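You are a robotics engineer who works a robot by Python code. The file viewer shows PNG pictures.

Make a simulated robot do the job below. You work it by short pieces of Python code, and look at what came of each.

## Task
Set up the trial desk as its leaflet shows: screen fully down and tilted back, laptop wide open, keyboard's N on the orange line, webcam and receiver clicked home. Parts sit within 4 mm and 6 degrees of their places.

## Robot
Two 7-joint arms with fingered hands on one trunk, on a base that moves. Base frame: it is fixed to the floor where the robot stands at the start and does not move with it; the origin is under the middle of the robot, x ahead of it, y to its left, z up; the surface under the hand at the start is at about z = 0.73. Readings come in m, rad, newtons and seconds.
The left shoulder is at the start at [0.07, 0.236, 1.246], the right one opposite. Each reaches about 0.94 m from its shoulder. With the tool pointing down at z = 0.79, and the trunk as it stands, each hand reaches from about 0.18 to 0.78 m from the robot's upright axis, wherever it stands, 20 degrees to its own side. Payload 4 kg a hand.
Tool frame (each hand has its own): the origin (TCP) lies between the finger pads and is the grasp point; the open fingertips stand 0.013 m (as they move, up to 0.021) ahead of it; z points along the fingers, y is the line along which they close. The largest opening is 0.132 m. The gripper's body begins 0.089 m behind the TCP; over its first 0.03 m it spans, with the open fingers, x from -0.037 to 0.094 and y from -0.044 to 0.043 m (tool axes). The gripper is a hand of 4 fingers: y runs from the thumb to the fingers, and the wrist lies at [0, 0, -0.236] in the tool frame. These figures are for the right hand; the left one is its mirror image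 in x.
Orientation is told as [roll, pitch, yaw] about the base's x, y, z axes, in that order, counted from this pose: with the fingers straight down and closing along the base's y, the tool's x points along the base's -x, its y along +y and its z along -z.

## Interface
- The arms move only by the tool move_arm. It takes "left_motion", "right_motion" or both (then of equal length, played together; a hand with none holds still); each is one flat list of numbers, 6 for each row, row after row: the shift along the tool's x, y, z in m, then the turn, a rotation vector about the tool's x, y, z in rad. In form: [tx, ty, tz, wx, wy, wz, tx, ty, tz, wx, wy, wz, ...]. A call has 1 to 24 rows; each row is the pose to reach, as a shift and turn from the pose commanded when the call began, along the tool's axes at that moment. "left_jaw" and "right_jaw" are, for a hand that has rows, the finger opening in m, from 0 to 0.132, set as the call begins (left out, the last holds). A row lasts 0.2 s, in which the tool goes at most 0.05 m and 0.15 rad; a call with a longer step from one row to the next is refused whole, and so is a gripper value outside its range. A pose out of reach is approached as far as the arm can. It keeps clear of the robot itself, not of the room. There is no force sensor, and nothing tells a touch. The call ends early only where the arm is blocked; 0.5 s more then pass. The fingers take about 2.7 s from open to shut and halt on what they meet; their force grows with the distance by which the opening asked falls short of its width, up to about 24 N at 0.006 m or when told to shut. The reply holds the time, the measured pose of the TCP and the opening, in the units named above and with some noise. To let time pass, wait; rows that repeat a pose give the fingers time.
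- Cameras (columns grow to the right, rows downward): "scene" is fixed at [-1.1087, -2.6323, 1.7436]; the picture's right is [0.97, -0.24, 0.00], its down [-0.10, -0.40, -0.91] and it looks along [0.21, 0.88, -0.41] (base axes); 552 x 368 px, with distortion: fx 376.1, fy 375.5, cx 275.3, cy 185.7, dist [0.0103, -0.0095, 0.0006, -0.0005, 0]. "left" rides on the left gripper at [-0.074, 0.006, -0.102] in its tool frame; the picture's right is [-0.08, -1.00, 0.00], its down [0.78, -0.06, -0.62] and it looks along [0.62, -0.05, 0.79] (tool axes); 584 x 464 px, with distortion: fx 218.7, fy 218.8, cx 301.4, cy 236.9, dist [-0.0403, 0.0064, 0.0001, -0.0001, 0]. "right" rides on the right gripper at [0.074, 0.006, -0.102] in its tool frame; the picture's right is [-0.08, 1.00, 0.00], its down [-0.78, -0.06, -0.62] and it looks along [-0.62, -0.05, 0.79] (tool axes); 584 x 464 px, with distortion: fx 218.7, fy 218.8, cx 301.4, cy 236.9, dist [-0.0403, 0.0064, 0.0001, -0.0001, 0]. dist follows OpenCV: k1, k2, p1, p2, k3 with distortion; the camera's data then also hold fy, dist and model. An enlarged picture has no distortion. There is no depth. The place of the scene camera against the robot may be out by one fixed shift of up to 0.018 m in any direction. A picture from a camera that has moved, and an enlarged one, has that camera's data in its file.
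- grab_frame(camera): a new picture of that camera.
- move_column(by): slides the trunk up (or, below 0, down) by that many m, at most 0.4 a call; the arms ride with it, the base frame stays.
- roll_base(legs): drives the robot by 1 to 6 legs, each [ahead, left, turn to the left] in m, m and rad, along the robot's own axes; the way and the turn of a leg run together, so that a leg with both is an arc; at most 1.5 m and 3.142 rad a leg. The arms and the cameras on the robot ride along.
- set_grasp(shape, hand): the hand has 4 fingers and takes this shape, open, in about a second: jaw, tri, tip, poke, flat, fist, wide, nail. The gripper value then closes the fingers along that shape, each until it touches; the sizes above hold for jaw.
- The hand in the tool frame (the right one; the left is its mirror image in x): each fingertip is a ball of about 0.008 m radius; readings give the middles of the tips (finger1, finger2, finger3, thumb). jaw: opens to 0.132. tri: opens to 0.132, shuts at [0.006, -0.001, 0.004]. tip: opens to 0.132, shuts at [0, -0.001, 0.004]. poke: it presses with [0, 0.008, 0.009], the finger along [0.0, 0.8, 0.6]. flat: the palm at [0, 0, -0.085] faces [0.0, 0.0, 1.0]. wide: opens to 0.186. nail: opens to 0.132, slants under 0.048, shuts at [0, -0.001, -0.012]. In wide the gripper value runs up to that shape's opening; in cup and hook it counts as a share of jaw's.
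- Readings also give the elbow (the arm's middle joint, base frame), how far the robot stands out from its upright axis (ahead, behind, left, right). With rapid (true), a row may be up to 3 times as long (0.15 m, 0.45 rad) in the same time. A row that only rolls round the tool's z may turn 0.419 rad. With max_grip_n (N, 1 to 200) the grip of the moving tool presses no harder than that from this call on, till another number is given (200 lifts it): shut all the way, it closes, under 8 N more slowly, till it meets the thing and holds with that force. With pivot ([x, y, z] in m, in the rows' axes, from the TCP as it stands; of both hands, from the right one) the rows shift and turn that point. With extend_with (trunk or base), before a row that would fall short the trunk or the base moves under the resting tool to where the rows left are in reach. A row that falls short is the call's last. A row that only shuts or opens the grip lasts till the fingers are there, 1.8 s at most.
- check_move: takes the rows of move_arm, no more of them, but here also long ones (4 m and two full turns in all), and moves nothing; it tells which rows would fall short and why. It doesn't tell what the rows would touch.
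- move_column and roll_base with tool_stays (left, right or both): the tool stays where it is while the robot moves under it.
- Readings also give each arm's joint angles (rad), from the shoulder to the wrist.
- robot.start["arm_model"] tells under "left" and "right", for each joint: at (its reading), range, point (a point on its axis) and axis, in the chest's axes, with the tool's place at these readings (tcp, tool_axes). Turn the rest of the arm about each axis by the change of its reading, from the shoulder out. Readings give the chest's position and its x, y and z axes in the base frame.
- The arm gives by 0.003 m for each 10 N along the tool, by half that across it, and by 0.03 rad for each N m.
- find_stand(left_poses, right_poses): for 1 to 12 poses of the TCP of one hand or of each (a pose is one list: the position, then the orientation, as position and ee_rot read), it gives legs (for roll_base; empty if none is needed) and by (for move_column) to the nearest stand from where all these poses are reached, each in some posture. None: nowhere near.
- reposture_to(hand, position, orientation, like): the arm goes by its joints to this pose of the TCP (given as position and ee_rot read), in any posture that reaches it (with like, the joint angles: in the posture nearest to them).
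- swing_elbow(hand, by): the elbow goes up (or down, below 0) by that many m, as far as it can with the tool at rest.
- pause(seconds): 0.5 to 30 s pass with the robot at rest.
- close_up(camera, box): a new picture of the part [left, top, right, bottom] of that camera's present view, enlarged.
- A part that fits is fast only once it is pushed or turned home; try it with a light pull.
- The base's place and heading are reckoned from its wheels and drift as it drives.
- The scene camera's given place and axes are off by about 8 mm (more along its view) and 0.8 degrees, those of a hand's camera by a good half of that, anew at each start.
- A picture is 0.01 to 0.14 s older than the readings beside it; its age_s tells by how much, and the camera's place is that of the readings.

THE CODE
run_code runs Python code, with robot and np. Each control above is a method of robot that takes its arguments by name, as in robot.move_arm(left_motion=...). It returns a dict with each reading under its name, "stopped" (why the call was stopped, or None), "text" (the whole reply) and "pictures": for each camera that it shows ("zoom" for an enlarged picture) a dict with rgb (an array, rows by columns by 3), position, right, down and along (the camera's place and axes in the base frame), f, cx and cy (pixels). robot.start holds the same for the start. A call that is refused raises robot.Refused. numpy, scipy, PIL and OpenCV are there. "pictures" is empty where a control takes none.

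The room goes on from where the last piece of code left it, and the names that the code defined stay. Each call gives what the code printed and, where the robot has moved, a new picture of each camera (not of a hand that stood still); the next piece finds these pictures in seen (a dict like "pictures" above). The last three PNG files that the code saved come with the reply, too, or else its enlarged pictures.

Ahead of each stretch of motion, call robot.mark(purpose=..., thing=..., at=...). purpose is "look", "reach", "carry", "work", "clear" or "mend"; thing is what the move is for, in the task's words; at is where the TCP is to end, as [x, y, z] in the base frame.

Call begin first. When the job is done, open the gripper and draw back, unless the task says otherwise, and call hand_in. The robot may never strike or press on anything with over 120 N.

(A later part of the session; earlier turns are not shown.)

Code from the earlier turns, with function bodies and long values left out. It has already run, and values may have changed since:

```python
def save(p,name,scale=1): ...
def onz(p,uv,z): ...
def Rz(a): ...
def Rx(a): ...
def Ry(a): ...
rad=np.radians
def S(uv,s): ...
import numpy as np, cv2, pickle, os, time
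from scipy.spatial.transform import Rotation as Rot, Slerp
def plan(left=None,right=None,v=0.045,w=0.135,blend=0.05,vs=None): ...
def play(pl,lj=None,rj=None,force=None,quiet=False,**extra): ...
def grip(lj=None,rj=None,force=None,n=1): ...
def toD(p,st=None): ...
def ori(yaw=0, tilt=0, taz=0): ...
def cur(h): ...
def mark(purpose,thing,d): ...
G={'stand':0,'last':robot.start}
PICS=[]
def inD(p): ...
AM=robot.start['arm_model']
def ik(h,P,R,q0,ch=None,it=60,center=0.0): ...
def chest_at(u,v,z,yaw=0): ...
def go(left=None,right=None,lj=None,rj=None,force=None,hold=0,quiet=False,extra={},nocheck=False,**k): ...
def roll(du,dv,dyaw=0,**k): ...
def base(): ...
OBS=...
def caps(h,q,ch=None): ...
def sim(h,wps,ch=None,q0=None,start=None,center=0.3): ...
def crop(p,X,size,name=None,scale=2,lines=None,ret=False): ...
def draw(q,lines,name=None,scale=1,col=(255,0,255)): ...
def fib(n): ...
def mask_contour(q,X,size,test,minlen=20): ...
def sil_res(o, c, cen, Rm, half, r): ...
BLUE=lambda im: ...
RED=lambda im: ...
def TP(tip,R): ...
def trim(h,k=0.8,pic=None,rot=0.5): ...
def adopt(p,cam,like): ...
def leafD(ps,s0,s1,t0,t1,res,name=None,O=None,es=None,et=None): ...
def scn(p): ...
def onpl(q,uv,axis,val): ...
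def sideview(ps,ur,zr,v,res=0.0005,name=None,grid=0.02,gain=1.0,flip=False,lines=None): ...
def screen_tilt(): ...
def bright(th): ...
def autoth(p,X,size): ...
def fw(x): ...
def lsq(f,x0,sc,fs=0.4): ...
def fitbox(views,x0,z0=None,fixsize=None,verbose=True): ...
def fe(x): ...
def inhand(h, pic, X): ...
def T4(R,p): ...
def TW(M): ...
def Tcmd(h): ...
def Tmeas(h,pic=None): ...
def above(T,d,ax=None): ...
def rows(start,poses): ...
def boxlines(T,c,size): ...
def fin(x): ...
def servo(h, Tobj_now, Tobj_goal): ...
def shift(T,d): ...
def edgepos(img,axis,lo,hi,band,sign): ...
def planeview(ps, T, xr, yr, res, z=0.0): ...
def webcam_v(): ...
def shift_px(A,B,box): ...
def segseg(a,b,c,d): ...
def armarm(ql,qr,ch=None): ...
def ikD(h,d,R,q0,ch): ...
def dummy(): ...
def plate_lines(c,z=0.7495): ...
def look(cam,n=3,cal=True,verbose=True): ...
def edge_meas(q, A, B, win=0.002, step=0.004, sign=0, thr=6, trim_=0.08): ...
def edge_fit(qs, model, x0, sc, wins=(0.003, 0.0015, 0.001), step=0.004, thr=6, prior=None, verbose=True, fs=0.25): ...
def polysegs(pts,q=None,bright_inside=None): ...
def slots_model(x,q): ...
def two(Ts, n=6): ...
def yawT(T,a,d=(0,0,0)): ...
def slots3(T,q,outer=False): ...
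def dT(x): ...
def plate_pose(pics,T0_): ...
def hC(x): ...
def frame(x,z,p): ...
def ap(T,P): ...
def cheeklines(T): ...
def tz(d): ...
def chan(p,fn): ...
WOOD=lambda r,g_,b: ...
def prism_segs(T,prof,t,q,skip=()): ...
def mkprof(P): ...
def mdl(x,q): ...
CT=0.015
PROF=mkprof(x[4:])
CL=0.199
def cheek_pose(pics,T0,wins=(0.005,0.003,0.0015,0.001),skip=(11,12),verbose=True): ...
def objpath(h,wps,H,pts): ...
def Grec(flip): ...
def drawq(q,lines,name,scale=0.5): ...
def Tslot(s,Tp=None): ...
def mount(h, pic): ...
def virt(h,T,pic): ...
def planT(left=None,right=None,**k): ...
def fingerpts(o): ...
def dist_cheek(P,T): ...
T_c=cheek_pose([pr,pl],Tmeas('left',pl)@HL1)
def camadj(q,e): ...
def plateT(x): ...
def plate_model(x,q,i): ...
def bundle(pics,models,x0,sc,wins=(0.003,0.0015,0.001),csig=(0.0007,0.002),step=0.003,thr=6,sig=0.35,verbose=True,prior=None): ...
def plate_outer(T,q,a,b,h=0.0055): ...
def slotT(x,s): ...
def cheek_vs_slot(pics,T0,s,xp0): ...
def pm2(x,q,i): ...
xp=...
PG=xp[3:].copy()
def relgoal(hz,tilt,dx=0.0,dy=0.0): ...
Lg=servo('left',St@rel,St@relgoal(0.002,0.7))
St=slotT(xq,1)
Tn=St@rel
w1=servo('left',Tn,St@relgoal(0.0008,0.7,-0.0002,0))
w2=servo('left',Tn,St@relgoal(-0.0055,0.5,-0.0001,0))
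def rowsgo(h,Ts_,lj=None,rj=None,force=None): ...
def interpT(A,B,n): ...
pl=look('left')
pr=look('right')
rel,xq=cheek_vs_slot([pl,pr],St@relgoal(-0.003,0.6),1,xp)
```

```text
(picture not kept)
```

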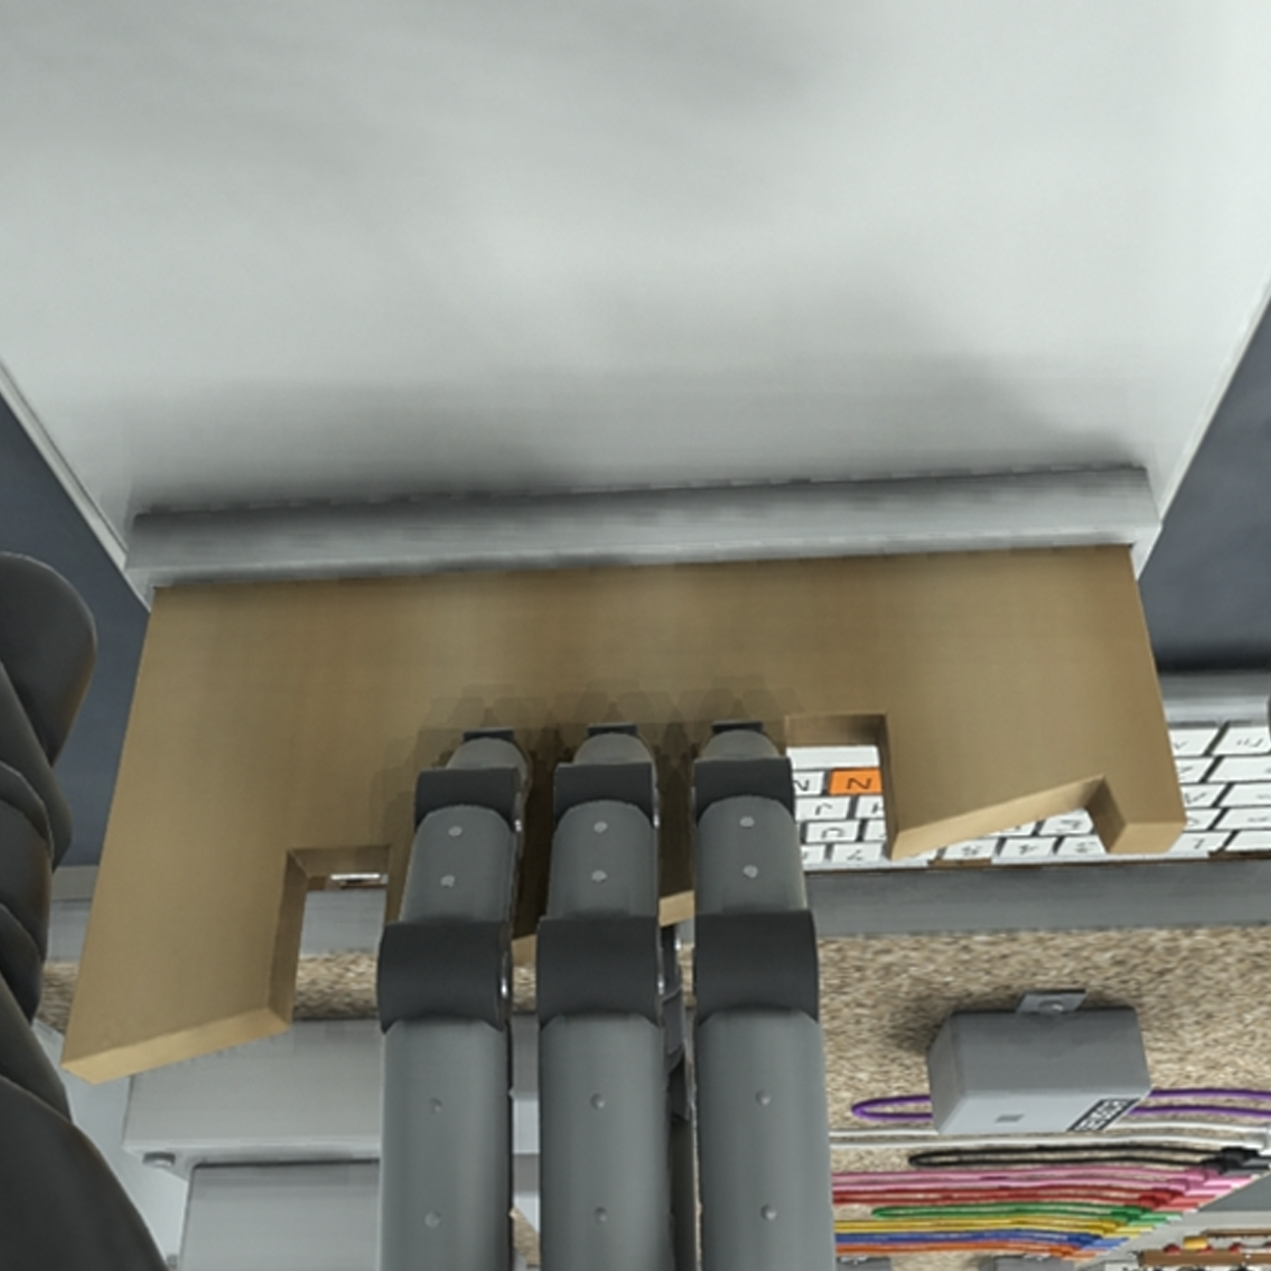

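```python
St=slotT(xq,1); Tn=St@rel
w=servo('left',Tn,St@T4(np.eye(3),np.array([0.0001,0,-0.0015])))
mark('work','wooden cheek 1',w[:3,3])
rowsgo('left',interpT(Tcmd('left'),w,5)+[w])
pl=look('left'); pr=look('right')
def cheek_vs_slot(pics,T0,s,xp0,skip=(11,12)):
    mp=lambda x,q,i: pm2(np.r_[x[:3],PG],q,i)
    rel0=np.linalg.inv(slotT(xp0,s))@T0
    mc=lambda x,q,i: prism_segs(slotT(x,s)@rel0@dT(x[3:9]),PROF,CT,q,skip=skip)
    x,E=bundle(pics,[(mp,None),(mc,WOOD)],np.r_[xp0[:3],np.zeros(6)],[0.001,0.001,0.005]+[0.001]*3+[0.005]*3,wins=(0.003,0.0012,0.0008),csig=(0.001,0.003),prior=lambda x:(x[:3]-xp0[:3])/np.array([0.001,0.001,0.004]))
    rel=rel0@dT(x[3:9]); print(' low corner',np.round(ap(rel,(0,0,0))*1000,2),'high corner',np.round((ap(rel,(CL,0,0))-[CL,0,0])*1000,2),'deg',np.round(np.degrees(Rot.from_matrix(rel[:3,:3]).as_rotvec()),2))
    return rel,x[:3]
rel,xq=cheek_vs_slot([pl,pr],St@tz(0.002),1,xp,skip=(0,11,12))
crop(pr,ap(St,(0.1,0.0,0.03)),0.26,'c.png',scale=2.2,lines=cheeklines(slotT(xq,1)@rel))
```

```text
left t=240.6 desk=[0.5864 0.5108 0.7951] err_mm=[-0.2 -2.4  3.2] err_mrad=[ 3. -4. -1.] grip=0.0112 j=[ 1.63  0.29 -2.03  1.35 -1.12  0.15  1.1 ] elbow=[0.41 0.72 1.22]
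pic 57 left n 7 ['standv1'] e [-0.5 -0.1  0.4  0.  -0.9 -0.2] stand [199.1   2.5   6.7] z 0.7308
pic 58 right n 0 [] e [0. 0. 0. 0. 0. 0.] stand [199.1   2.5   6.7] z 0.7308
 x [0.58354, 0.41671, 0.00949, -0.00051, 0.00013, -0.00048, 0.00533, -0.00709, 9e-05]
 sd [0.0006, 0.00058, 0.0018, 9e-05, 8e-05, 0.00019, 0.00119, 0.00112, 0.00065]
 cams [[-0.1, 0.1, 1.4, 1.7, 1.2, 1.6], [-0.8, -0.2, -0.1, -1.1, -5.6, -0.8]] n 689 med 0.18
 low corner [0.34 0.1  1.52] high corner [0.34 0.06 2.93] deg [ 0.31 -0.41 -0.01]
at 241 s; pictures: scene, left, z.png, c.png
```

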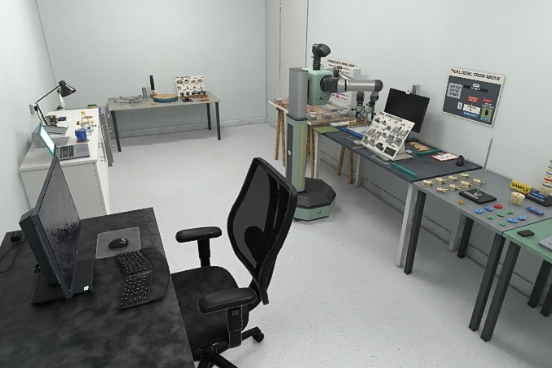

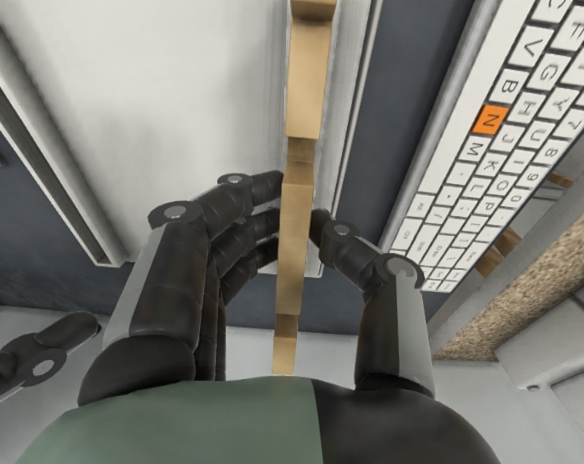

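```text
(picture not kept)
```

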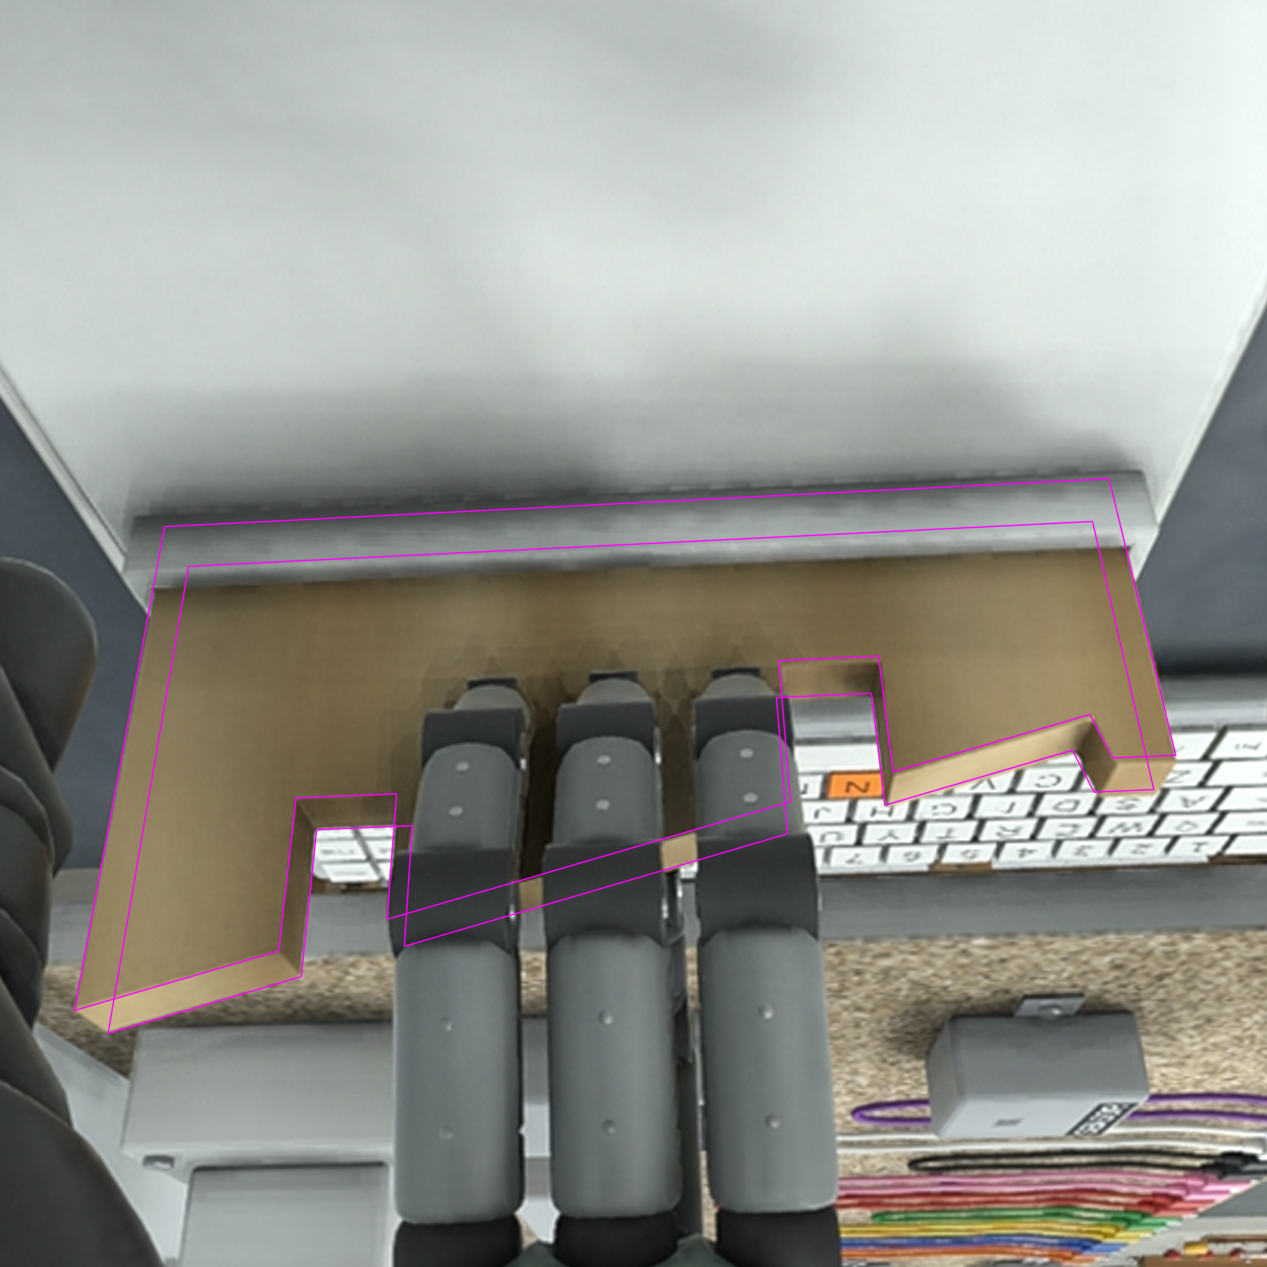

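```python
r=G['last']; print([k for k in r.keys()])
print(chest_at(0,0.41,1.213))
for k in r:
    if 'chest' in k: print(k,r[k], toD(np.array(r[k])) if 'pos' in k else '')
print({k:(np.round(v.min(0),3),np.round(v.max(0),3),len(v)) for k,v in OBS.items()})
q=np.array(r['right_joint angles'])
for c in caps('right',q,None): print(c[0],np.round(c[1],3),np.round(c[2],3),c[3])
print(AM['right']['range'])
```

```text
['stopped', 'text', 't', 'left_position', 'left_ee_rot', 'left_grip_width', 'left_shape', 'left_fingertips', 'left_joint angles', 'left_elbow', 'right_position', 'right_ee_rot', 'right_grip_width', 'right_shape', 'right_fingertips', 'right_joint angles', 'right_elbow', "left joints allow a turn about the tool's z of", 'trunk travel left (down, up)', 'robot x, y, heading', 'stands out', 'chest position', 'chest axes', 'pictures']
(array([-0.0786,  0.4086,  1.213 ]), array([[ 0.9803, -0.1978,  0.    ],
       [ 0.1978,  0.9803,  0.    ],
       [ 0.    ,  0.    ,  1.    ]]))
chest position [-0.079, 0.4103, 1.2135] [-0.0001  0.4117  1.2135]
chest axes [[0.9807, 0.1955, -0.0034], [-0.1955, 0.9807, 0.0001], [0.0033, 0.0005, 1.0]] 
{'screen': (array([ 0.643, -0.208,  0.867]), array([0.707, 0.244, 1.143]), 1280), 'column': (array([ 0.748, -0.01 ,  0.74 ]), array([0.795, 0.046, 1.215]), 512), 'leaflet': (array([ 0.283, -0.38 ,  0.748]), array([0.432, 0.04 , 1.01 ]), 660)}
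upper [0.066 0.175 1.214] [0.392 0.052 1.209] 0.055
fore [0.392 0.052 1.209] [0.554 0.271 1.135] 0.045
wrist [0.554 0.271 1.135] [0.569 0.294 1.061] 0.045
hand [0.569 0.294 1.061] [0.569 0.336 0.958] 0.045
cam [0.565 0.298 0.943] [0.566 0.276 0.909] 0.022
[[-1.15192, 2.96706], [-0.40143, 2.56563], [-2.56563, 2.56563], [0.03491, 2.51327], [-1.46608, 1.46608], [-2.00713, 2.00713], [-3.00197, 3.00197]]
at 241 s; pictures: none, as the robot has not moved
```

```python
Tc2=frame((0.7415-0.749,-0.2768+0.0765,0),(-1,0,0),(0.749,-0.0765,0.7379)); print(Tc2)
def G2(x=0.19,tilt=4):
    R_=np.c_[(1,0,0),(0,0,1),(0,-1,0)].astype(float)   # tool x=+x_c, y=+z_c, z=-y_c
    R_=Rz(rad(-tilt))@R_
    return T4(R_,np.array([x,0.0065,0.0495]))
g=Tc2@G2(); print(np.round(g,3))
qr=np.array(G['last']['right_joint angles'])
for (bu,bv,cz) in [(0.0,-0.1,1.213),(0.05,-0.1,1.213),(0.05,0.0,1.213),(0.05,0.08,1.213),(0.05,-0.2,1.213),(0.08,0.05,1.213)]:
    ch=chest_at(bu,bv,cz); print('base',bu,bv,cz)
    st=TW(T4(ori(92,0,0),np.array([0.555+bu*0,bv-0.03,0.88])))
    q0=ik('right',st[0],st[1],qr,ch)[0]
    sim('right',[TW(T4(g[:3,:3],np.array([0.57,-0.31,0.86]))),TW(shift(g,(0,-0.03,0.07))),TW(g)],ch=ch,q0=q0,start=st)
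```

```text
[[-0.0374  0.     -0.9993  0.749 ]
 [-0.9993  0.      0.0374 -0.0765]
 [ 0.      1.      0.      0.7379]
 [ 0.      0.      0.      1.    ]]
[[-0.037 -0.999  0.003  0.692]
 [-0.997  0.037  0.07  -0.265]
 [-0.07   0.    -0.998  0.744]
 [ 0.     0.     0.     1.   ]]
base 0.0 -0.1 1.213
  worst 0.0000 minmargin 0.23 [ 1.42  0.01 -2.29  0.43 -1.02  0.62 -0.88] elbow [ 0.41 -0.31  1.14] j5 [ 0.66 -0.25  1.05]
  clearance {'screen': (-0.002, 'wrist'), 'leaflet': (0.071, 'fore'), 'wall': (0.096, 'hand'), 'desk': (0.09, 'cam')}
base 0.05 -0.1 1.213
  worst 0.0000 minmargin 0.24 [ 1.41  0.29 -1.85  0.91 -1.18  0.13 -0.88] elbow [ 0.45 -0.41  1.15] j5 [ 0.69 -0.28  1.06]
  clearance {'screen': (0.025, 'fore'), 'leaflet': (0.078, 'hand'), 'wall': (0.096, 'hand'), 'desk': (0.09, 'cam')}
base 0.05 0.0 1.213
  worst 0.0000 minmargin 0.21 [ 1.41  0.46 -1.84  0.91 -1.18  0.15 -1.04] elbow [ 0.44 -0.36  1.15] j5 [ 0.69 -0.28  1.06]
  clearance {'screen': (0.023, 'fore'), 'leaflet': (0.078, 'hand'), 'wall': (0.096, 'hand'), 'desk': (0.09, 'cam')}
base 0.05 0.08 1.213
  worst 0.0000 minmargin 0.18 [ 1.4   0.54 -1.84  0.81 -1.18  0.2  -1.22] elbow [ 0.42 -0.31  1.15] j5 [ 0.69 -0.27  1.06]
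  clearance {'screen': (0.019, 'wrist'), 'leaflet': (0.078, 'hand'), 'wall': (0.096, 'hand'), 'desk': (0.09, 'cam')}
base 0.05 -0.2 1.213
  worst 0.0000 minmargin 0.24 [ 1.4   0.05 -1.88  0.73 -1.19  0.16 -0.8 ] elbow [ 0.46 -0.42  1.15] j5 [ 0.68 -0.28  1.06]
  clearance {'screen': (0.024, 'fore'), 'leaflet': (0.078, 'hand'), 'wall': (0.096, 'hand'), 'desk': (0.09, 'cam')}
base 0.08 0.05 1.213
  worst 0.0000 minmargin 0.18 [ 1.41  0.63 -1.82  1.08 -1.17  0.1  -1.06] elbow [ 0.44 -0.37  1.16] j5 [ 0.69 -0.28  1.06]
  clearance {'screen': (0.026, 'fore'), 'leaflet': (0.078, 'hand'), 'wall': (0.096, 'hand'), 'desk': (0.09, 'cam')}
at 241 s; pictures: none, as the robot has not moved
```

```python
print(G['last']['stands out'],G['last']['trunk travel left (down, up)'])
ql=np.array(G['last']['left_joint angles'])
def Wp(u,v,z,yaw,tilt=0,taz=0): return TW(T4(ori(yaw,tilt,taz),np.array([u,v,z])))
for (bu,bv,cz) in [(0.10,0.2,1.213),(0.13,0.2,1.213),(0.10,0.12,1.213)]:
    ch=chest_at(bu,bv,cz); print('=== base',bu,bv,cz)
    st=Wp(0.56,bv-0.03,0.88,92)
    q0=ik('right',st[0],st[1],qr,ch)[0]
    print('cheek2'); sim('right',[Wp(0.56,-0.31,0.86,90),TW(shift(g,(0,-0.03,0.07))),TW(g)],ch=ch,q0=q0,start=st)
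    print('bar1'); sim('right',[Wp(0.56,-0.33,0.86,0),Wp(0.67,-0.32,0.80,0),Wp(0.67,-0.32,0.745,0)],ch=ch,q0=q0,start=st)
    print('bar2'); sim('right',[Wp(0.56,-0.5,0.86,90),Wp(0.243,-0.54,0.80,90),Wp(0.243,-0.54,0.745,90)],ch=ch,q0=q0,start=st)
    print('place rear'); sim('right',[Wp(0.56,0.35,0.88,90),Wp(0.637,0.40,0.86,90),Wp(0.637,0.40,0.815,90)],ch=ch,q0=q0,start=st)
    print('place front'); sim('right',[Wp(0.544,0.40,0.86,90),Wp(0.544,0.40,0.79,90)],ch=ch,q0=q0,start=st)
```

```text
[0.66, 0.288, 0.39, 0.436] [-0.695, 0.245]
=== base 0.1 0.2 1.213
cheek2
  worst 0.0000 minmargin 0.08 [ 1.38  0.79 -1.81  0.89 -1.18  0.2  -1.4 ] elbow [ 0.43 -0.26  1.16] j5 [ 0.69 -0.27  1.06]
  clearance {'screen': (0.018, 'fore'), 'leaflet': (0.083, 'hand'), 'wall': (0.096, 'hand'), 'desk': (0.09, 'cam')}
bar1
  worst 0.0000 minmargin 0.07 [ 1.36  0.87 -1.77  0.89 -1.2   0.12  0.06] elbow [ 0.41 -0.28  1.16] j5 [ 0.67 -0.31  1.06]
  clearance {'screen': (0.057, 'wrist'), 'leaflet': (0.048, 'cam'), 'wall': (0.118, 'hand'), 'desk': (0.096, 'hand')}
bar2
  worst 0.0000 minmargin 0.07 [ 0.22  1.87 -1.43  1.48 -0.39  0.37 -1.68] elbow [ 0.15 -0.38  1.28] j5 [ 0.25 -0.51  1.05]
  clearance {'screen': (0.059, 'hand'), 'leaflet': (0.083, 'hand'), 'desk': (0.096, 'hand')}
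place rear
  worst 0.0375 minmargin 0.00 [ 1.35 -0.4  -1.49  0.59 -1.47 -0.23 -0.59] elbow [0.47 0.13 1.15] j5 [0.64 0.35 1.12]
  clearance {'screen': (0.031, 'cam'), 'leaflet': (0.106, 'upper')}
place front
  worst 0.0029 minmargin 0.00 [ 1.32 -0.4  -1.62  0.92 -1.47 -0.21 -0.26] elbow [0.46 0.13 1.14] j5 [0.56 0.39 1.1 ]
  clearance {'screen': (0.06, 'hand'), 'leaflet': (0.097, 'upper')}
=== base 0.13 0.2 1.213
cheek2
  worst 0.0000 minmargin 0.05 [ 1.37  0.91 -1.78  1.09 -1.17  0.13 -1.33] elbow [ 0.43 -0.29  1.16] j5 [ 0.69 -0.28  1.06]
  clearance {'screen': (0.024, 'wrist'), 'leaflet': (0.083, 'hand'), 'wall': (0.096, 'hand'), 'desk': (0.09, 'cam')}
bar1
  worst 0.0000 minmargin 0.05 [ 1.35  0.99 -1.75  1.09 -1.19  0.06  0.12] elbow [ 0.41 -0.31  1.16] j5 [ 0.67 -0.32  1.06]
  clearance {'screen': (0.058, 'hand'), 'leaflet': (0.048, 'cam'), 'wall': (0.118, 'hand'), 'desk': (0.096, 'hand')}
bar2
  worst 0.0000 minmargin 0.04 [ 0.17  1.9  -1.5   1.51 -0.26  0.38 -1.65] elbow [ 0.18 -0.38  1.29] j5 [ 0.25 -0.51  1.05]
  clearance {'screen': (0.059, 'hand'), 'leaflet': (0.083, 'hand'), 'desk': (0.096, 'hand')}
place rear
  worst 0.0212 minmargin 0.00 [ 1.46 -0.4  -1.75  0.8  -1.38  0.02 -0.35] elbow [0.5  0.13 1.17] j5 [0.63 0.38 1.13]
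  clearance {'screen': (0.045, 'cam'), 'leaflet': (0.113, 'upper')}
place front
  worst 0.0000 minmargin 0.00 [ 1.42 -0.4  -1.78  1.09 -1.37 -0.05 -0.07] elbow [0.5  0.13 1.16] j5 [0.55 0.4  1.1 ]
  clearance {'screen': (0.06, 'hand'), 'leaflet': (0.116, 'upper')}
=== base 0.1 0.12 1.213
cheek2
  worst 0.0000 minmargin 0.10 [ 1.39  0.77 -1.8   1.1  -1.17  0.11 -1.18] elbow [ 0.43 -0.34  1.16] j5 [ 0.69 -0.28  1.06]
  clearance {'screen': (0.026, 'wrist'), 'leaflet': (0.083, 'hand'), 'wall': (0.096, 'hand'), 'desk': (0.09, 'cam')}
bar1
  worst 0.0000 minmargin 0.09 [ 1.39  0.86 -1.79  1.14 -1.19  0.04  0.3 ] elbow [ 0.41 -0.36  1.16] j5 [ 0.67 -0.32  1.06]
  clearance {'screen': (0.058, 'hand'), 'leaflet': (0.048, 'cam'), 'wall': (0.118, 'hand'), 'desk': (0.096, 'hand')}
bar2
  worst 0.0000 minmargin 0.06 [ 0.27  1.95 -1.47  1.79 -0.38  0.17 -1.6 ] elbow [ 0.14 -0.45  1.31] j5 [ 0.24 -0.53  1.06]
  clearance {'screen': (0.059, 'hand'), 'leaflet': (0.083, 'hand'), 'desk': (0.096, 'hand')}
place rear
  worst 0.1240 minmargin 0.00 [ 1.29 -0.4  -1.51  0.62 -1.47 -0.19 -0.58] elbow [0.46 0.05 1.13] j5 [0.63 0.27 1.09]
  clearance {'screen': (0.011, 'fore'), 'leaflet': (0.071, 'upper')}
place front
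  worst 0.1072 minmargin 0.00 [ 1.36 -0.4  -1.85  0.96 -1.31  0.04 -0.18] elbow [0.47 0.05 1.14] j5 [0.54 0.31 1.06]
  clearance {'screen': (0.06, 'hand'), 'leaflet': (0.069, 'upper'), 'desk': (0.101, 'hand')}
at 241 s; pictures: none, as the robot has not moved
```

```python
def Th2(uh,v,z,ang=45,yaw=0):   # uh: u of the high end's bottom corner
    R_=Rz(rad(yaw))@Rx(rad(-ang))@Rz(np.pi); return T4(R_,np.array([uh,v,z])-R_@np.array([CL,0,0]))
S2=slotT(xp,-1)
for (bu,bv,cz) in [(0.08,0.08,1.213)]:
  ch=chest_at(bu,bv,cz)
  for (uh,v,z,ang,yw) in [(0.40,0.26,0.87,45,0),(0.42,0.24,0.87,45,20),(0.44,0.22,0.88,45,30)]:
    print('===',uh,v,z,ang,yw); T_h=Th2(uh,v,z,ang,yw); print(np.round(T_h[:3,3],3))
    st=TW(shift(g,(0,0,0.045))); q0=ik('right',st[0],st[1],qr,ch)[0]
    wr=[TW(shift(g,(-0.135,-0.03,0.05))),Wp(0.555,-0.05,0.86,80),TW(T_h@G2())]
    a=sim('right',wr,ch=ch,q0=q0,start=st)
    st=TW(T_h@Grec(1)@tz(-0.14)); q0=ik('left',st[0],st[1],ql*[1,1,1,1,1,1,-1.5],ch)[0]
    b=sim('left',[TW(T_h@Grec(1))],ch=ch,q0=q0,start=st); print(armarm(b,a,ch))
    st=TW(T_h@Grec(1))
    b=sim('left',[Wp(0.50,0.38,0.92,100),TW(shift(S2,(0,0,0.07))@Grec(1)),TW(S2@Grec(1))],ch=ch,q0=b,start=st)
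```

```text
=== 0.4 0.26 0.87 45 0
[0.599 0.26  0.87 ]
  worst 0.0000 minmargin 0.20 [ 1.25  0.23 -1.56  2.1  -0.85 -0.5   1.58] elbow [ 0.48 -0.2   1.11] j5 [0.43 0.07 1.13]
  clearance {'screen': (0.018, 'wrist'), 'leaflet': (0.001, 'cam'), 'wall': (0.096, 'hand')}
  worst 0.0000 minmargin 0.20 [ 1.29  1.39 -1.49  2.07 -0.91  0.47 -2.38] elbow [0.24 0.65 1.19] j5 [0.47 0.5  1.15]
  clearance {}
(0.12, 'hand', 'hand')
  worst 0.0000 minmargin 0.05 [ 1.59  0.74 -1.95  1.74 -1.21 -0.04  1.  ] elbow [0.42 0.53 1.21] j5 [0.59 0.32 1.11]
  clearance {'screen': (0.055, 'hand')}
=== 0.42 0.24 0.87 45 20
[0.607 0.308 0.87 ]
  worst 0.0000 minmargin 0.20 [ 1.31  0.29 -1.56  1.97 -0.83 -0.08  1.23] elbow [ 0.48 -0.23  1.13] j5 [0.48 0.06 1.13]
  clearance {'screen': (0.018, 'wrist'), 'leaflet': (0.005, 'cam'), 'wall': (0.096, 'hand')}
  worst 0.0000 minmargin 0.25 [ 1.08  1.56 -1.36  2.25 -0.69  0.24 -2.1 ] elbow [0.18 0.66 1.2 ] j5 [0.41 0.51 1.14]
  clearance {}
(0.12, 'hand', 'hand')
  worst 0.0000 minmargin 0.05 [ 1.59  0.74 -1.95  1.74 -1.21 -0.04  1.  ] elbow [0.42 0.53 1.21] j5 [0.59 0.32 1.11]
  clearance {'screen': (0.055, 'hand')}
=== 0.44 0.22 0.88 45 30
[0.612 0.32  0.88 ]
  worst 0.0000 minmargin 0.20 [ 1.39  0.31 -1.58  1.88 -0.85  0.16  1.06] elbow [ 0.48 -0.23  1.15] j5 [0.51 0.05 1.14]
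  clearance {'screen': (0.018, 'wrist'), 'leaflet': (0.014, 'cam'), 'wall': (0.096, 'hand')}
  worst 0.0000 minmargin 0.11 [ 1.11  1.59 -1.39  2.35 -0.62  0.08 -1.92] elbow [0.17 0.66 1.21] j5 [0.39 0.49 1.15]
  clearance {}
(0.12, 'hand', 'hand')
  worst 0.0000 minmargin 0.05 [ 1.59  0.74 -1.95  1.74 -1.21 -0.04  1.  ] elbow [0.42 0.53 1.21] j5 [0.59 0.32 1.11]
  clearance {'screen': (0.055, 'hand')}
at 241 s; pictures: none, as the robot has not moved
```

```python
T_h=Th2(0.42,0.25,0.885,45,20)
Lw=shift(T_h@Grec(1)@tz(-0.13),(-0.08,0.33,0)); print(np.round(Lw,3))
mark('clear','wooden cheek 1',Lw[:3,3])
grip(lj=0.042,force=200,n=1)
L0=Tcmd('left')
lw=[TW(shift(L0,(0,0,0.075))),Wp(0.48,0.62,0.96,100,15,270),TW(Lw)]
sim('left',lw)
go(left=lw)
pr=look('right')
rel,xq=cheek_vs_slot([pr],St@tz(0.002),1,xp,skip=(0,11,12))
```

```text
[[-0.94  -0.242  0.242  0.384]
 [-0.342  0.664 -0.664  0.738]
 [-0.    -0.707 -0.707  1.019]
 [ 0.     0.     0.     1.   ]]
left t=242.2 desk=[0.5851 0.51   0.7909] err_mm=[-1.3 -3.3 -1. ] err_mrad=[ 1. -1. -3.] grip=0.0417 j=[ 1.62  0.29 -2.03  1.35 -1.12  0.15  1.1 ] elbow=[0.41 0.72 1.22]
  worst 0.0000 minmargin 0.22 [ 1.44  1.83 -1.34  2.22 -1.    0.62 -2.16] elbow [0.01 0.99 1.23] j5 [0.28 0.91 1.25]
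  clearance {}
left t=248.5 desk=[0.3842 0.7369 1.019 ] err_mm=[ 0.9 -1.1  0.4] err_mrad=[-1.  5.  2.] grip=0.0418 j=[ 2.25  1.84 -1.96  2.22 -1.27  0.56 -2.19] elbow=[0.03 0.99 1.16]
pic 59 right n 0 [] e [0. 0. 0. 0. 0. 0.] stand [199.1   2.5   6.7] z 0.7308
 x [0.58299, 0.41636, 0.01158, -0.00046, 0.00075, -6e-05, 0.01155, -0.00715, -0.00445]
 sd [0.00074, 0.00071, 0.00237, 0.00011, 0.00026, 0.0002, 0.00479, 0.00159, 0.00157]
 cams [[-0.4, 0.3, 0.8, 0.4, -3.5, -0.9]] n 456 med 0.25
 low corner [0.39 0.72 1.94] high corner [ 0.39 -0.23  3.35] deg [ 0.66 -0.41 -0.27]
at 248 s; pictures: scene, left, z.png
```

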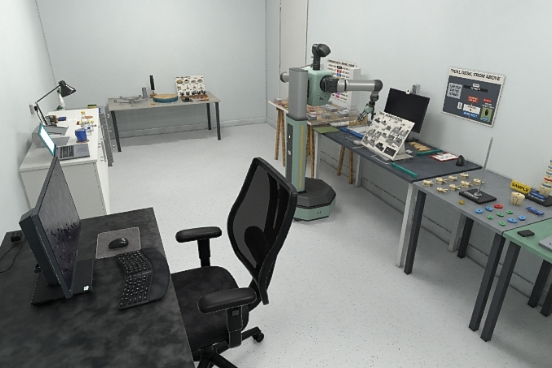

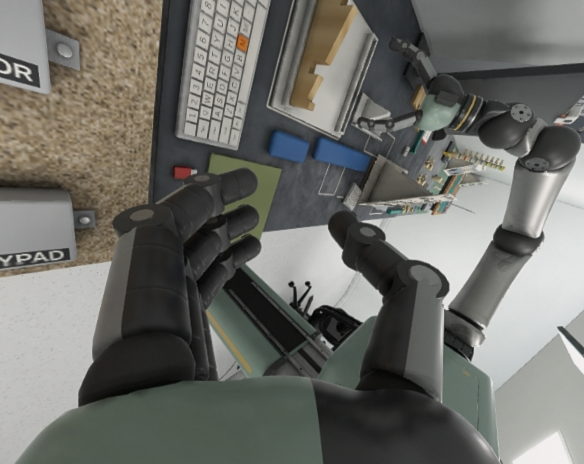

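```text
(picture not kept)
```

```python
pl=look('left')
rel,xq=cheek_vs_slot([pl,pr],St@tz(0.002),1,xp,skip=(0,11,12))
mark('reach','wooden cheek 2',g[:3,3])
go(right=[Wp(0.475,0.40,0.89,90)],rj=0.05)
b,hd=base(); print(b,hd)
roll(0.08-b[0],0.08-b[1],-hd)
pr=look('right'); pl=look('left')
print(base(),cur('right')[0],cur('left')[0])
save(pr,'a.png',0.7); save(pl,'b.png',0.7)
```

```text
pic 60 left n 38 ['holdu0', 'holdu1', 'kb', 'numu0', 'numv1', 'padu0', 'standu0', 'standv1'] e [-1.5  0.  -0.2  0.1 -0.8  0.5] stand [199.    2.4   6.8] z 0.7304
 x [0.58207, 0.4166, 0.01096, -3e-05, 0.00061, 0.00012, 0.01102, -0.00351, -0.00183]
 sd [0.00063, 0.00059, 0.00155, 9e-05, 0.00021, 0.00013, 0.00404, 0.00107, 0.00133]
 cams [[0.4, -0.0, 0.9, 0.1, 0.9, -0.7], [0.1, 0.1, -0.1, 4.9, -0.5, 0.8]] n 768 med 0.18
 low corner [0.82 0.57 2.12] high corner [0.82 0.16 2.82] deg [ 0.63 -0.2  -0.12]
right t=249.7 desk=[0.4766 0.397  0.8916] err_mm=[ 2.2 -2.6  1.6] err_mrad=[ 0. -2. -5.] grip=0.0752 j=[ 1.8   0.22 -1.89  1.76 -1.26  0.17 -0.04] elbow=[0.4  0.13 1.29]
[-0.0027  0.4118] -0.11634357088912181
left t=252.4 desk=[0.4604 0.409  1.0191] err_mm=[0. 0. 0.] err_mrad=[0. 0. 0.] grip=0.0418 j=[ 2.25  1.83 -1.96  2.22 -1.27  0.55 -2.18] elbow=[0.1  0.66 1.17]
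right t=252.4 desk=[0.5561 0.0699 0.8909] err_mm=[0. 0. 0.] err_mrad=[0. 0. 0.] grip=0.0503 j=[ 1.8   0.22 -1.89  1.76 -1.26  0.17 -0.04] elbow=[ 0.48 -0.2   1.28]
base [0.0749 0.0841 0.    ] 0.17013532667629006
pic 61 right n 17 ['holdu0', 'holdu1', 'holdv1', 'kb', 'standv0'] e [-0.1  0.6 -0.   0.   0.   0.5] stand [204.8   2.4   2.4] z 0.7304
pic 62 left n 26 ['holdu0', 'holdu1', 'holdv1', 'kb', 'numv0', 'orange', 'padu0', 'standu0'] e [ 0.6  0.2  0.4  0.  -0.1 -0.5] stand [204.1   2.3   2.9] z 0.7305
(array([0.0762, 0.0875]), np.float64(-0.12058940516463616)) [0.5573 0.0708 0.8909] [0.4634 0.4104 1.0191]
at 252 s; pictures: scene, right, left, z.png, a.png, b.png
```

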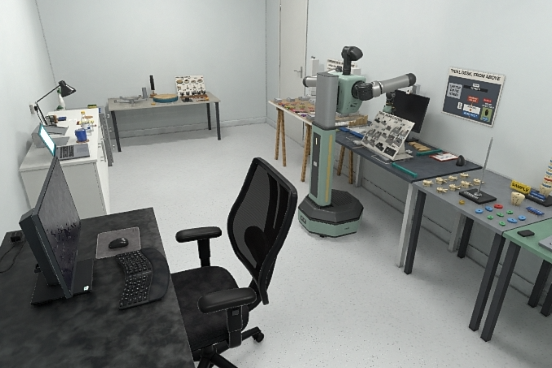

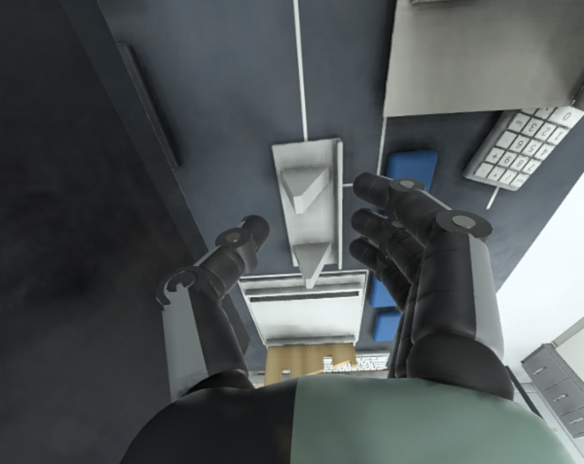

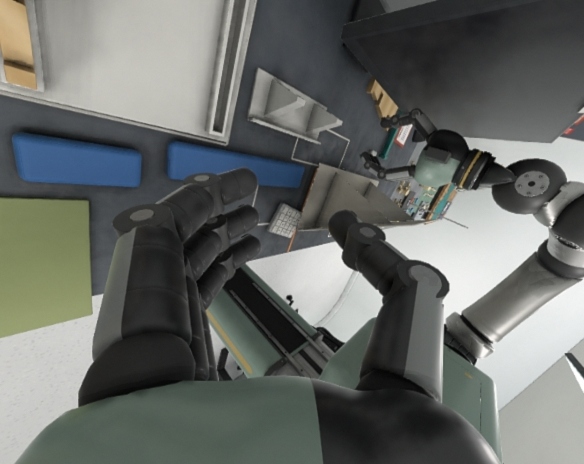

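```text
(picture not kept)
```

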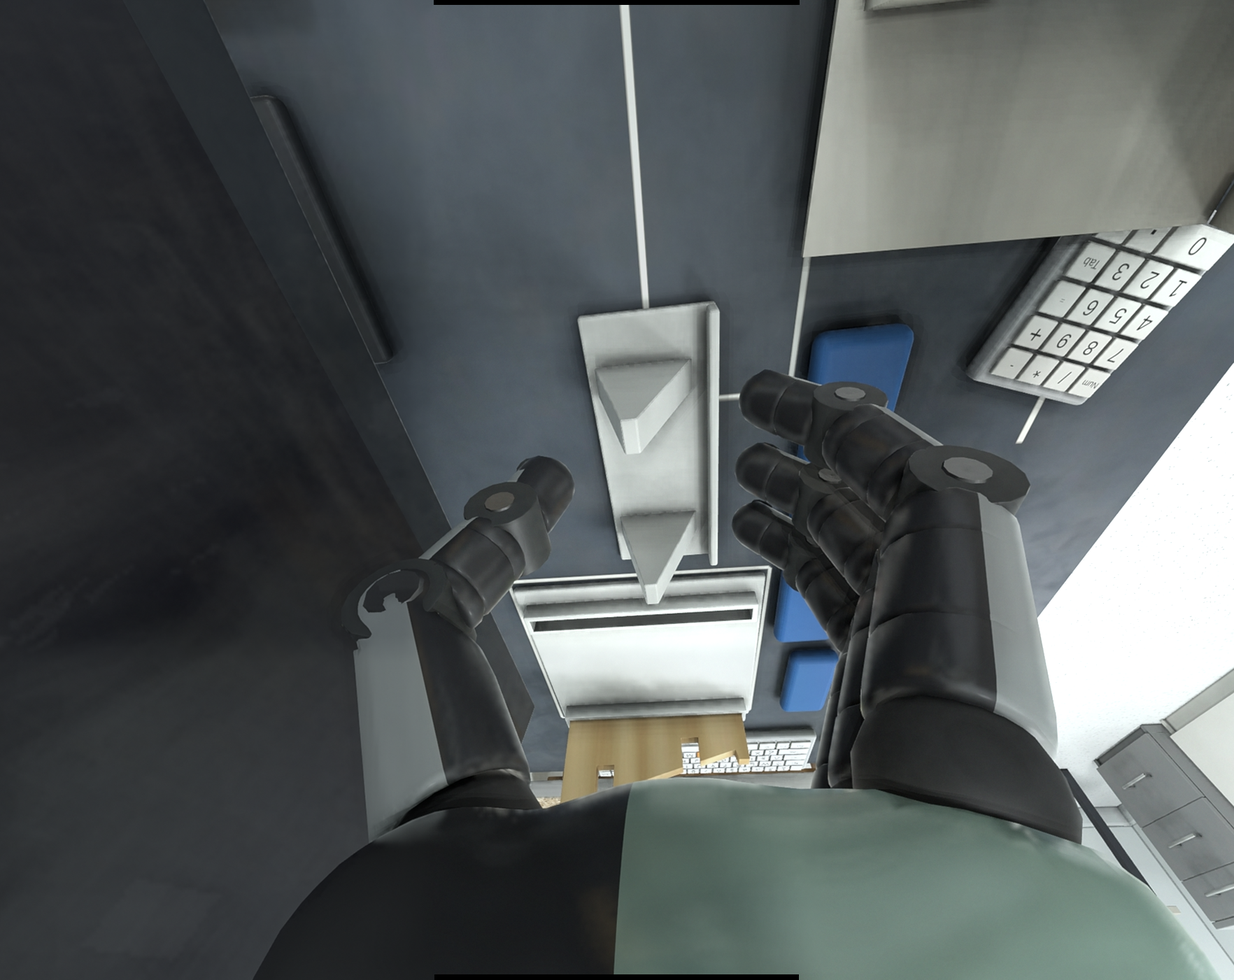

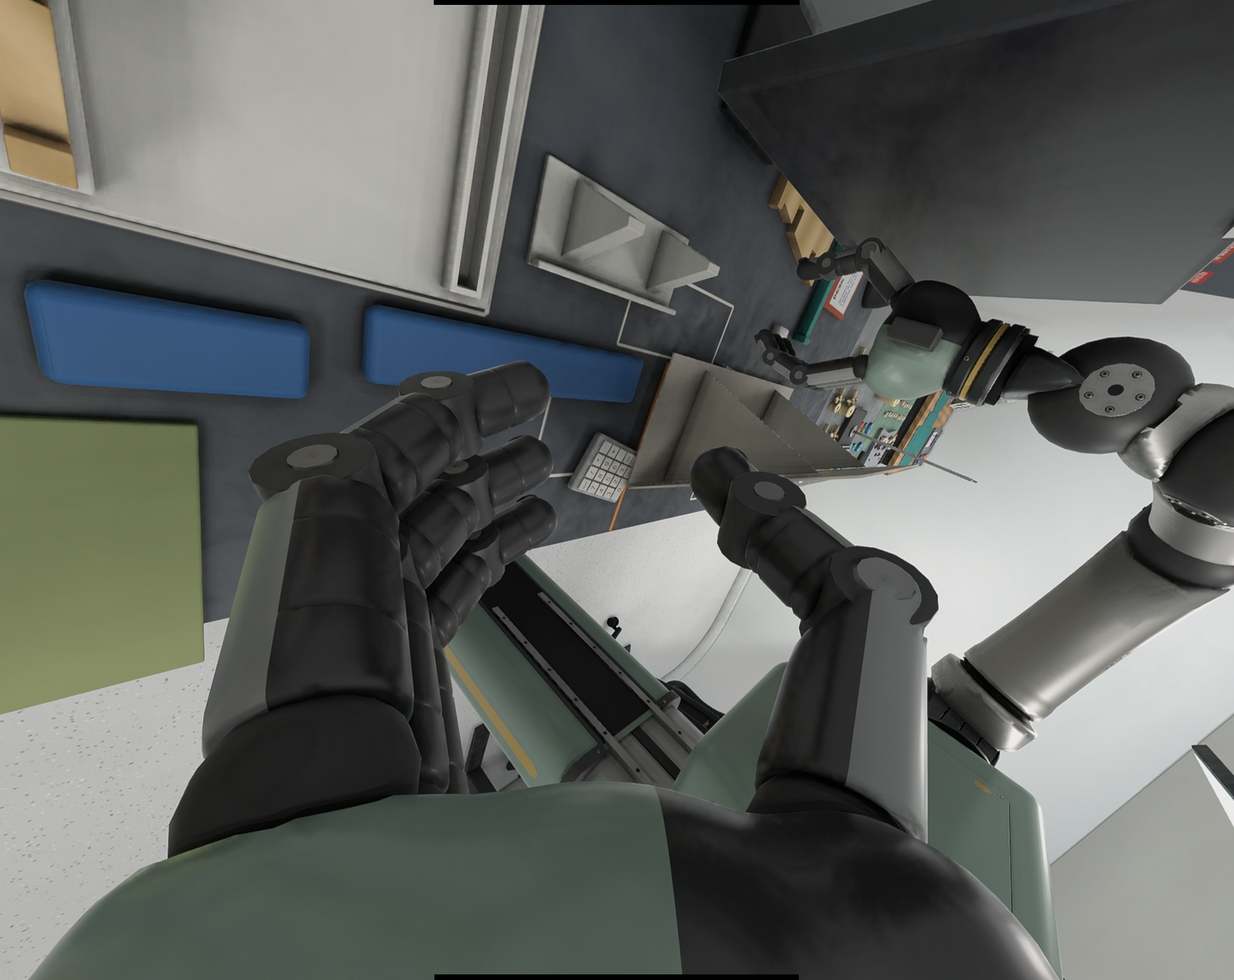

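```python
pre=shift(g,(-0.005,-0.04,0.065))
w1=[Wp(0.557,-0.22,0.875,89)]
w2=[Wp(0.575,-0.295,0.86,89,4,90),TW(pre)]
sim('right',w1+w2)
pl_=plan(right=w1+w2,blend=0.06)
n=len(pl_['right']); k=next(i for i,(P_,R_) in enumerate(pl_['right']) if toD(P_)[1]<-0.15); print(n,k)
go(right=w1+w2,rj=0.11,blend=0.06)
pr=look('right')
T_2=cheek_pose([pr],Tc2)
draw(pr,cheeklines(T_2),'a.png',0.8)
```

```text
worst 0.0000 minmargin 0.16 [ 1.57  0.76 -1.91  1.12 -1.23  0.21 -1.16] elbow [ 0.42 -0.37  1.2 ] j5 [ 0.68 -0.31  1.12]
  clearance {'screen': (0.058, 'hand'), 'leaflet': (0.08, 'hand'), 'wall': (0.101, 'hand')}
13 6
right t=256.0 desk=[ 0.6887 -0.3059  0.8093] err_mm=[ 1.5 -1.1 -0.1] err_mrad=[ 2. -2.  1.] grip=0.1086 j=[ 1.7   0.74 -2.18  1.19 -1.08  0.34 -1.04] elbow=[ 0.42 -0.37  1.23]
pic 63 right n 7 ['holdu1'] e [-0.2 -0.4 -0.3  0.5  0.  -0.3] stand [203.6   1.8   3. ] z 0.7305
edgefit [ 0.0019 -0.0006  0.0009  0.0034 -0.0002  0.0006] n 211 inl 211 median 0.03
  cheek [ 0.748  -0.0784  0.7373] xyz deg [ 90.19  -0.04 -92.15]
at 256 s; pictures: scene, right, z.png, a.png
```

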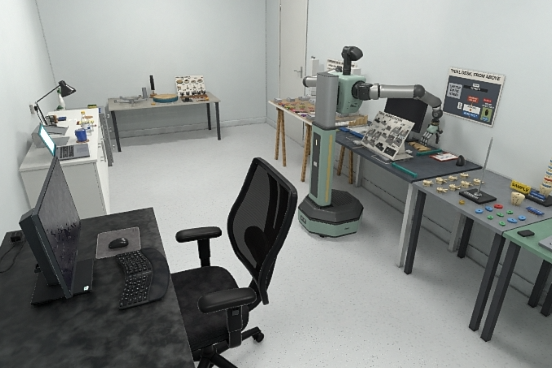

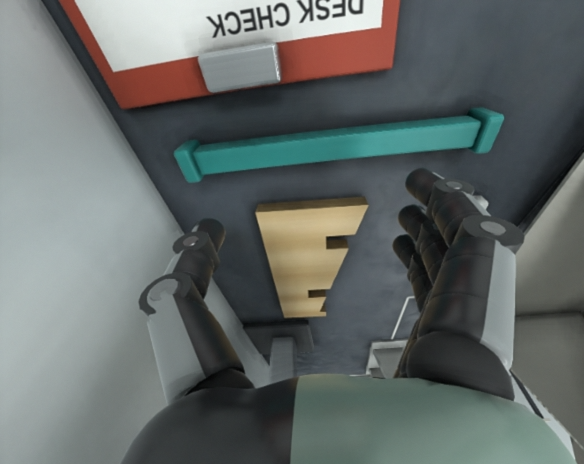

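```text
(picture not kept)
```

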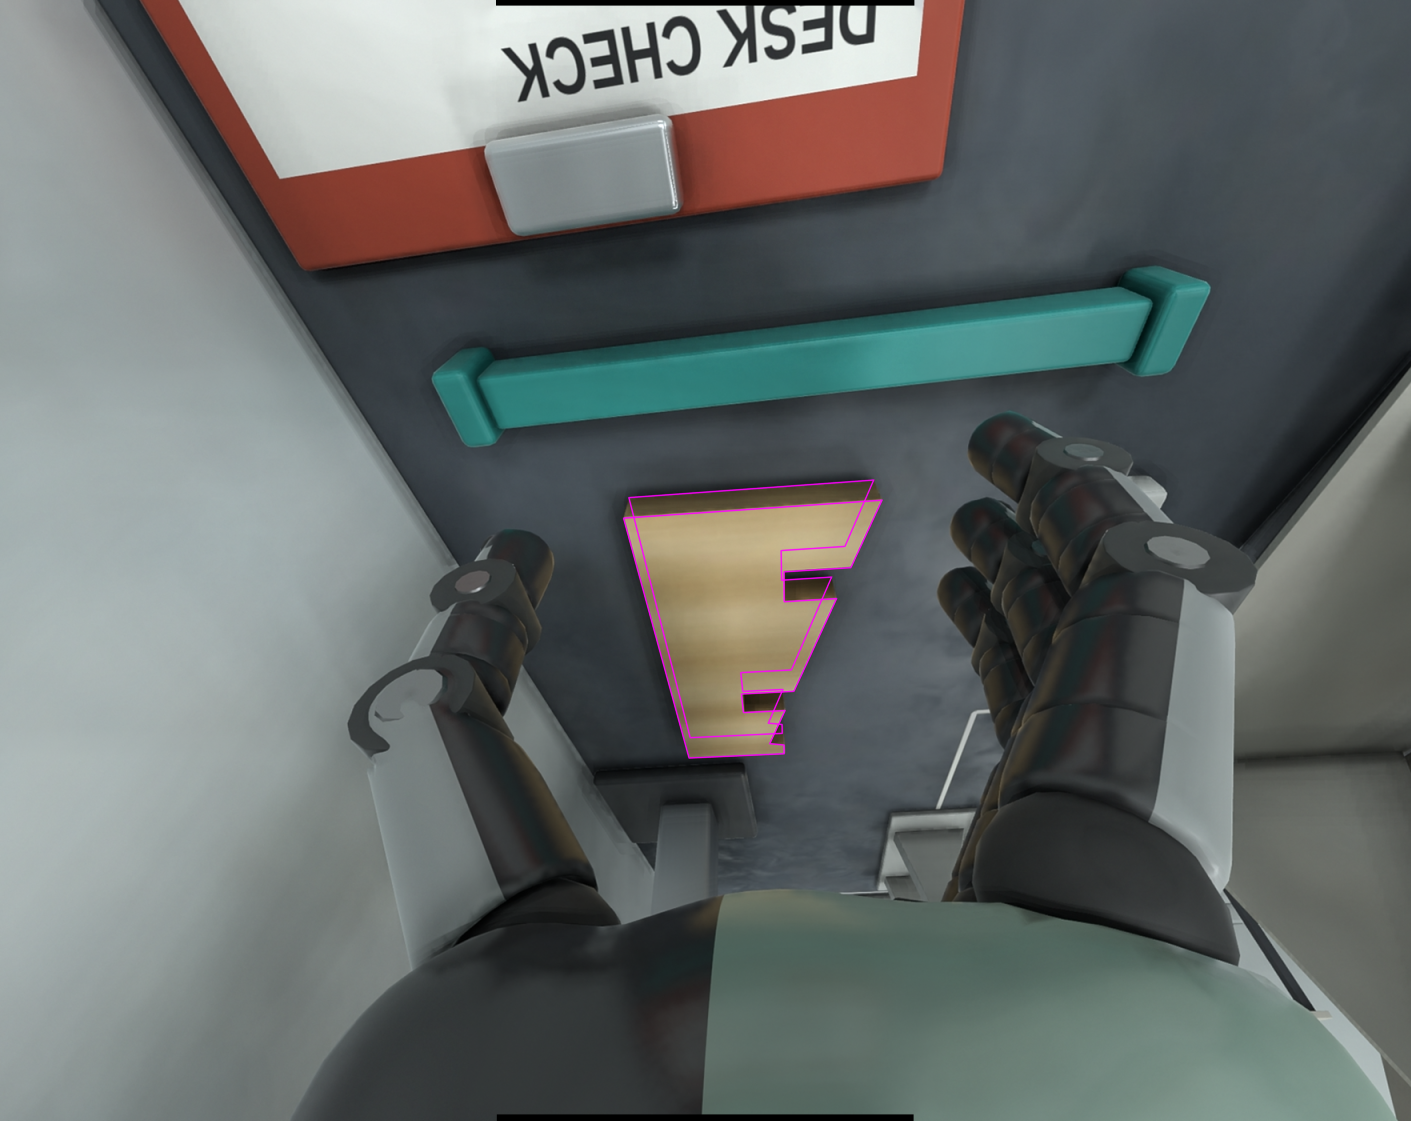

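```python
TEAL=lambda r,g_,b: (g_-r)*2.0+30
def box_segs(T,c,size,q,keep=None):
    a,b,h=np.array(size)/2; prof=np.array([(-a,-h),(a,-h),(a,h),(-a,h)])
    return prism_segs(T@T4(np.eye(3),np.array(c,float)),prof,2*b,q)
def barT(x,cw): return T4(Rz(x[2]),np.array([x[0],x[1],0.7305+cw/2]))
def bar_segs(T,dims,q):
    L,w,cw,ct=dims; out=[]
    out+=[s for s in box_segs(T,(0,0,0),(L-2*ct-0.02,w,w),q) if abs((T[:3,0]@(s[1]-s[0])))>0.05]
    for s_ in (-1,1): out+=box_segs(T,(s_*(L-ct)/2,0,0),(ct,cw,cw),q)
    return out
def barlines(T,dims):
    L,w,cw,ct=dims
    return boxlines(T,(0,0,0),(L-2*ct,w,w))+boxlines(T,((L-ct)/2,0,0),(ct,cw,cw))+boxlines(T,(-(L-ct)/2,0,0),(ct,cw,cw))
q_=inD(pr)
for uv in [(432,378),(462,441),(1210,287),(1170,370)]: print(onz(q_,S(uv,0.8),0.7565))
xb,E=bundle([pr],[(lambda x,q,i: bar_segs(barT(x,x[5]),x[3:7],q),TEAL)],[0.675,-0.32,-0.01,0.235,0.018,0.026,0.012],[0.001,0.001,0.005,0.001,0.001,0.001,0.001],wins=(0.008,0.004,0.002,0.001),csig=(0.0001,0.0003),step=0.002)
Tb1=barT(xb,xb[5]); BD=xb[3:7]
crop(pr,Tb1[:3,3],0.27,'a.png',scale=1.3,lines=barlines(Tb1,BD))
```

```text
[ 0.7814 -0.3438  0.7565]
[ 0.7822 -0.3226  0.7565]
[ 0.5559 -0.342   0.7565]
[ 0.5563 -0.3194  0.7565]
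 x [0.67827, -0.32165, -0.00718, 0.24894, 0.02378, 0.02371, 0.01801]
 sd [0.03333, 0.00027, 0.00083, 0.06667, 8e-05, 0.00014, 0.06667]
 cams [[-0.0, -0.0, 0.0, -0.0, 0.0, 0.0]] n 125 med 0.09
at 256 s; pictures: a.png
```

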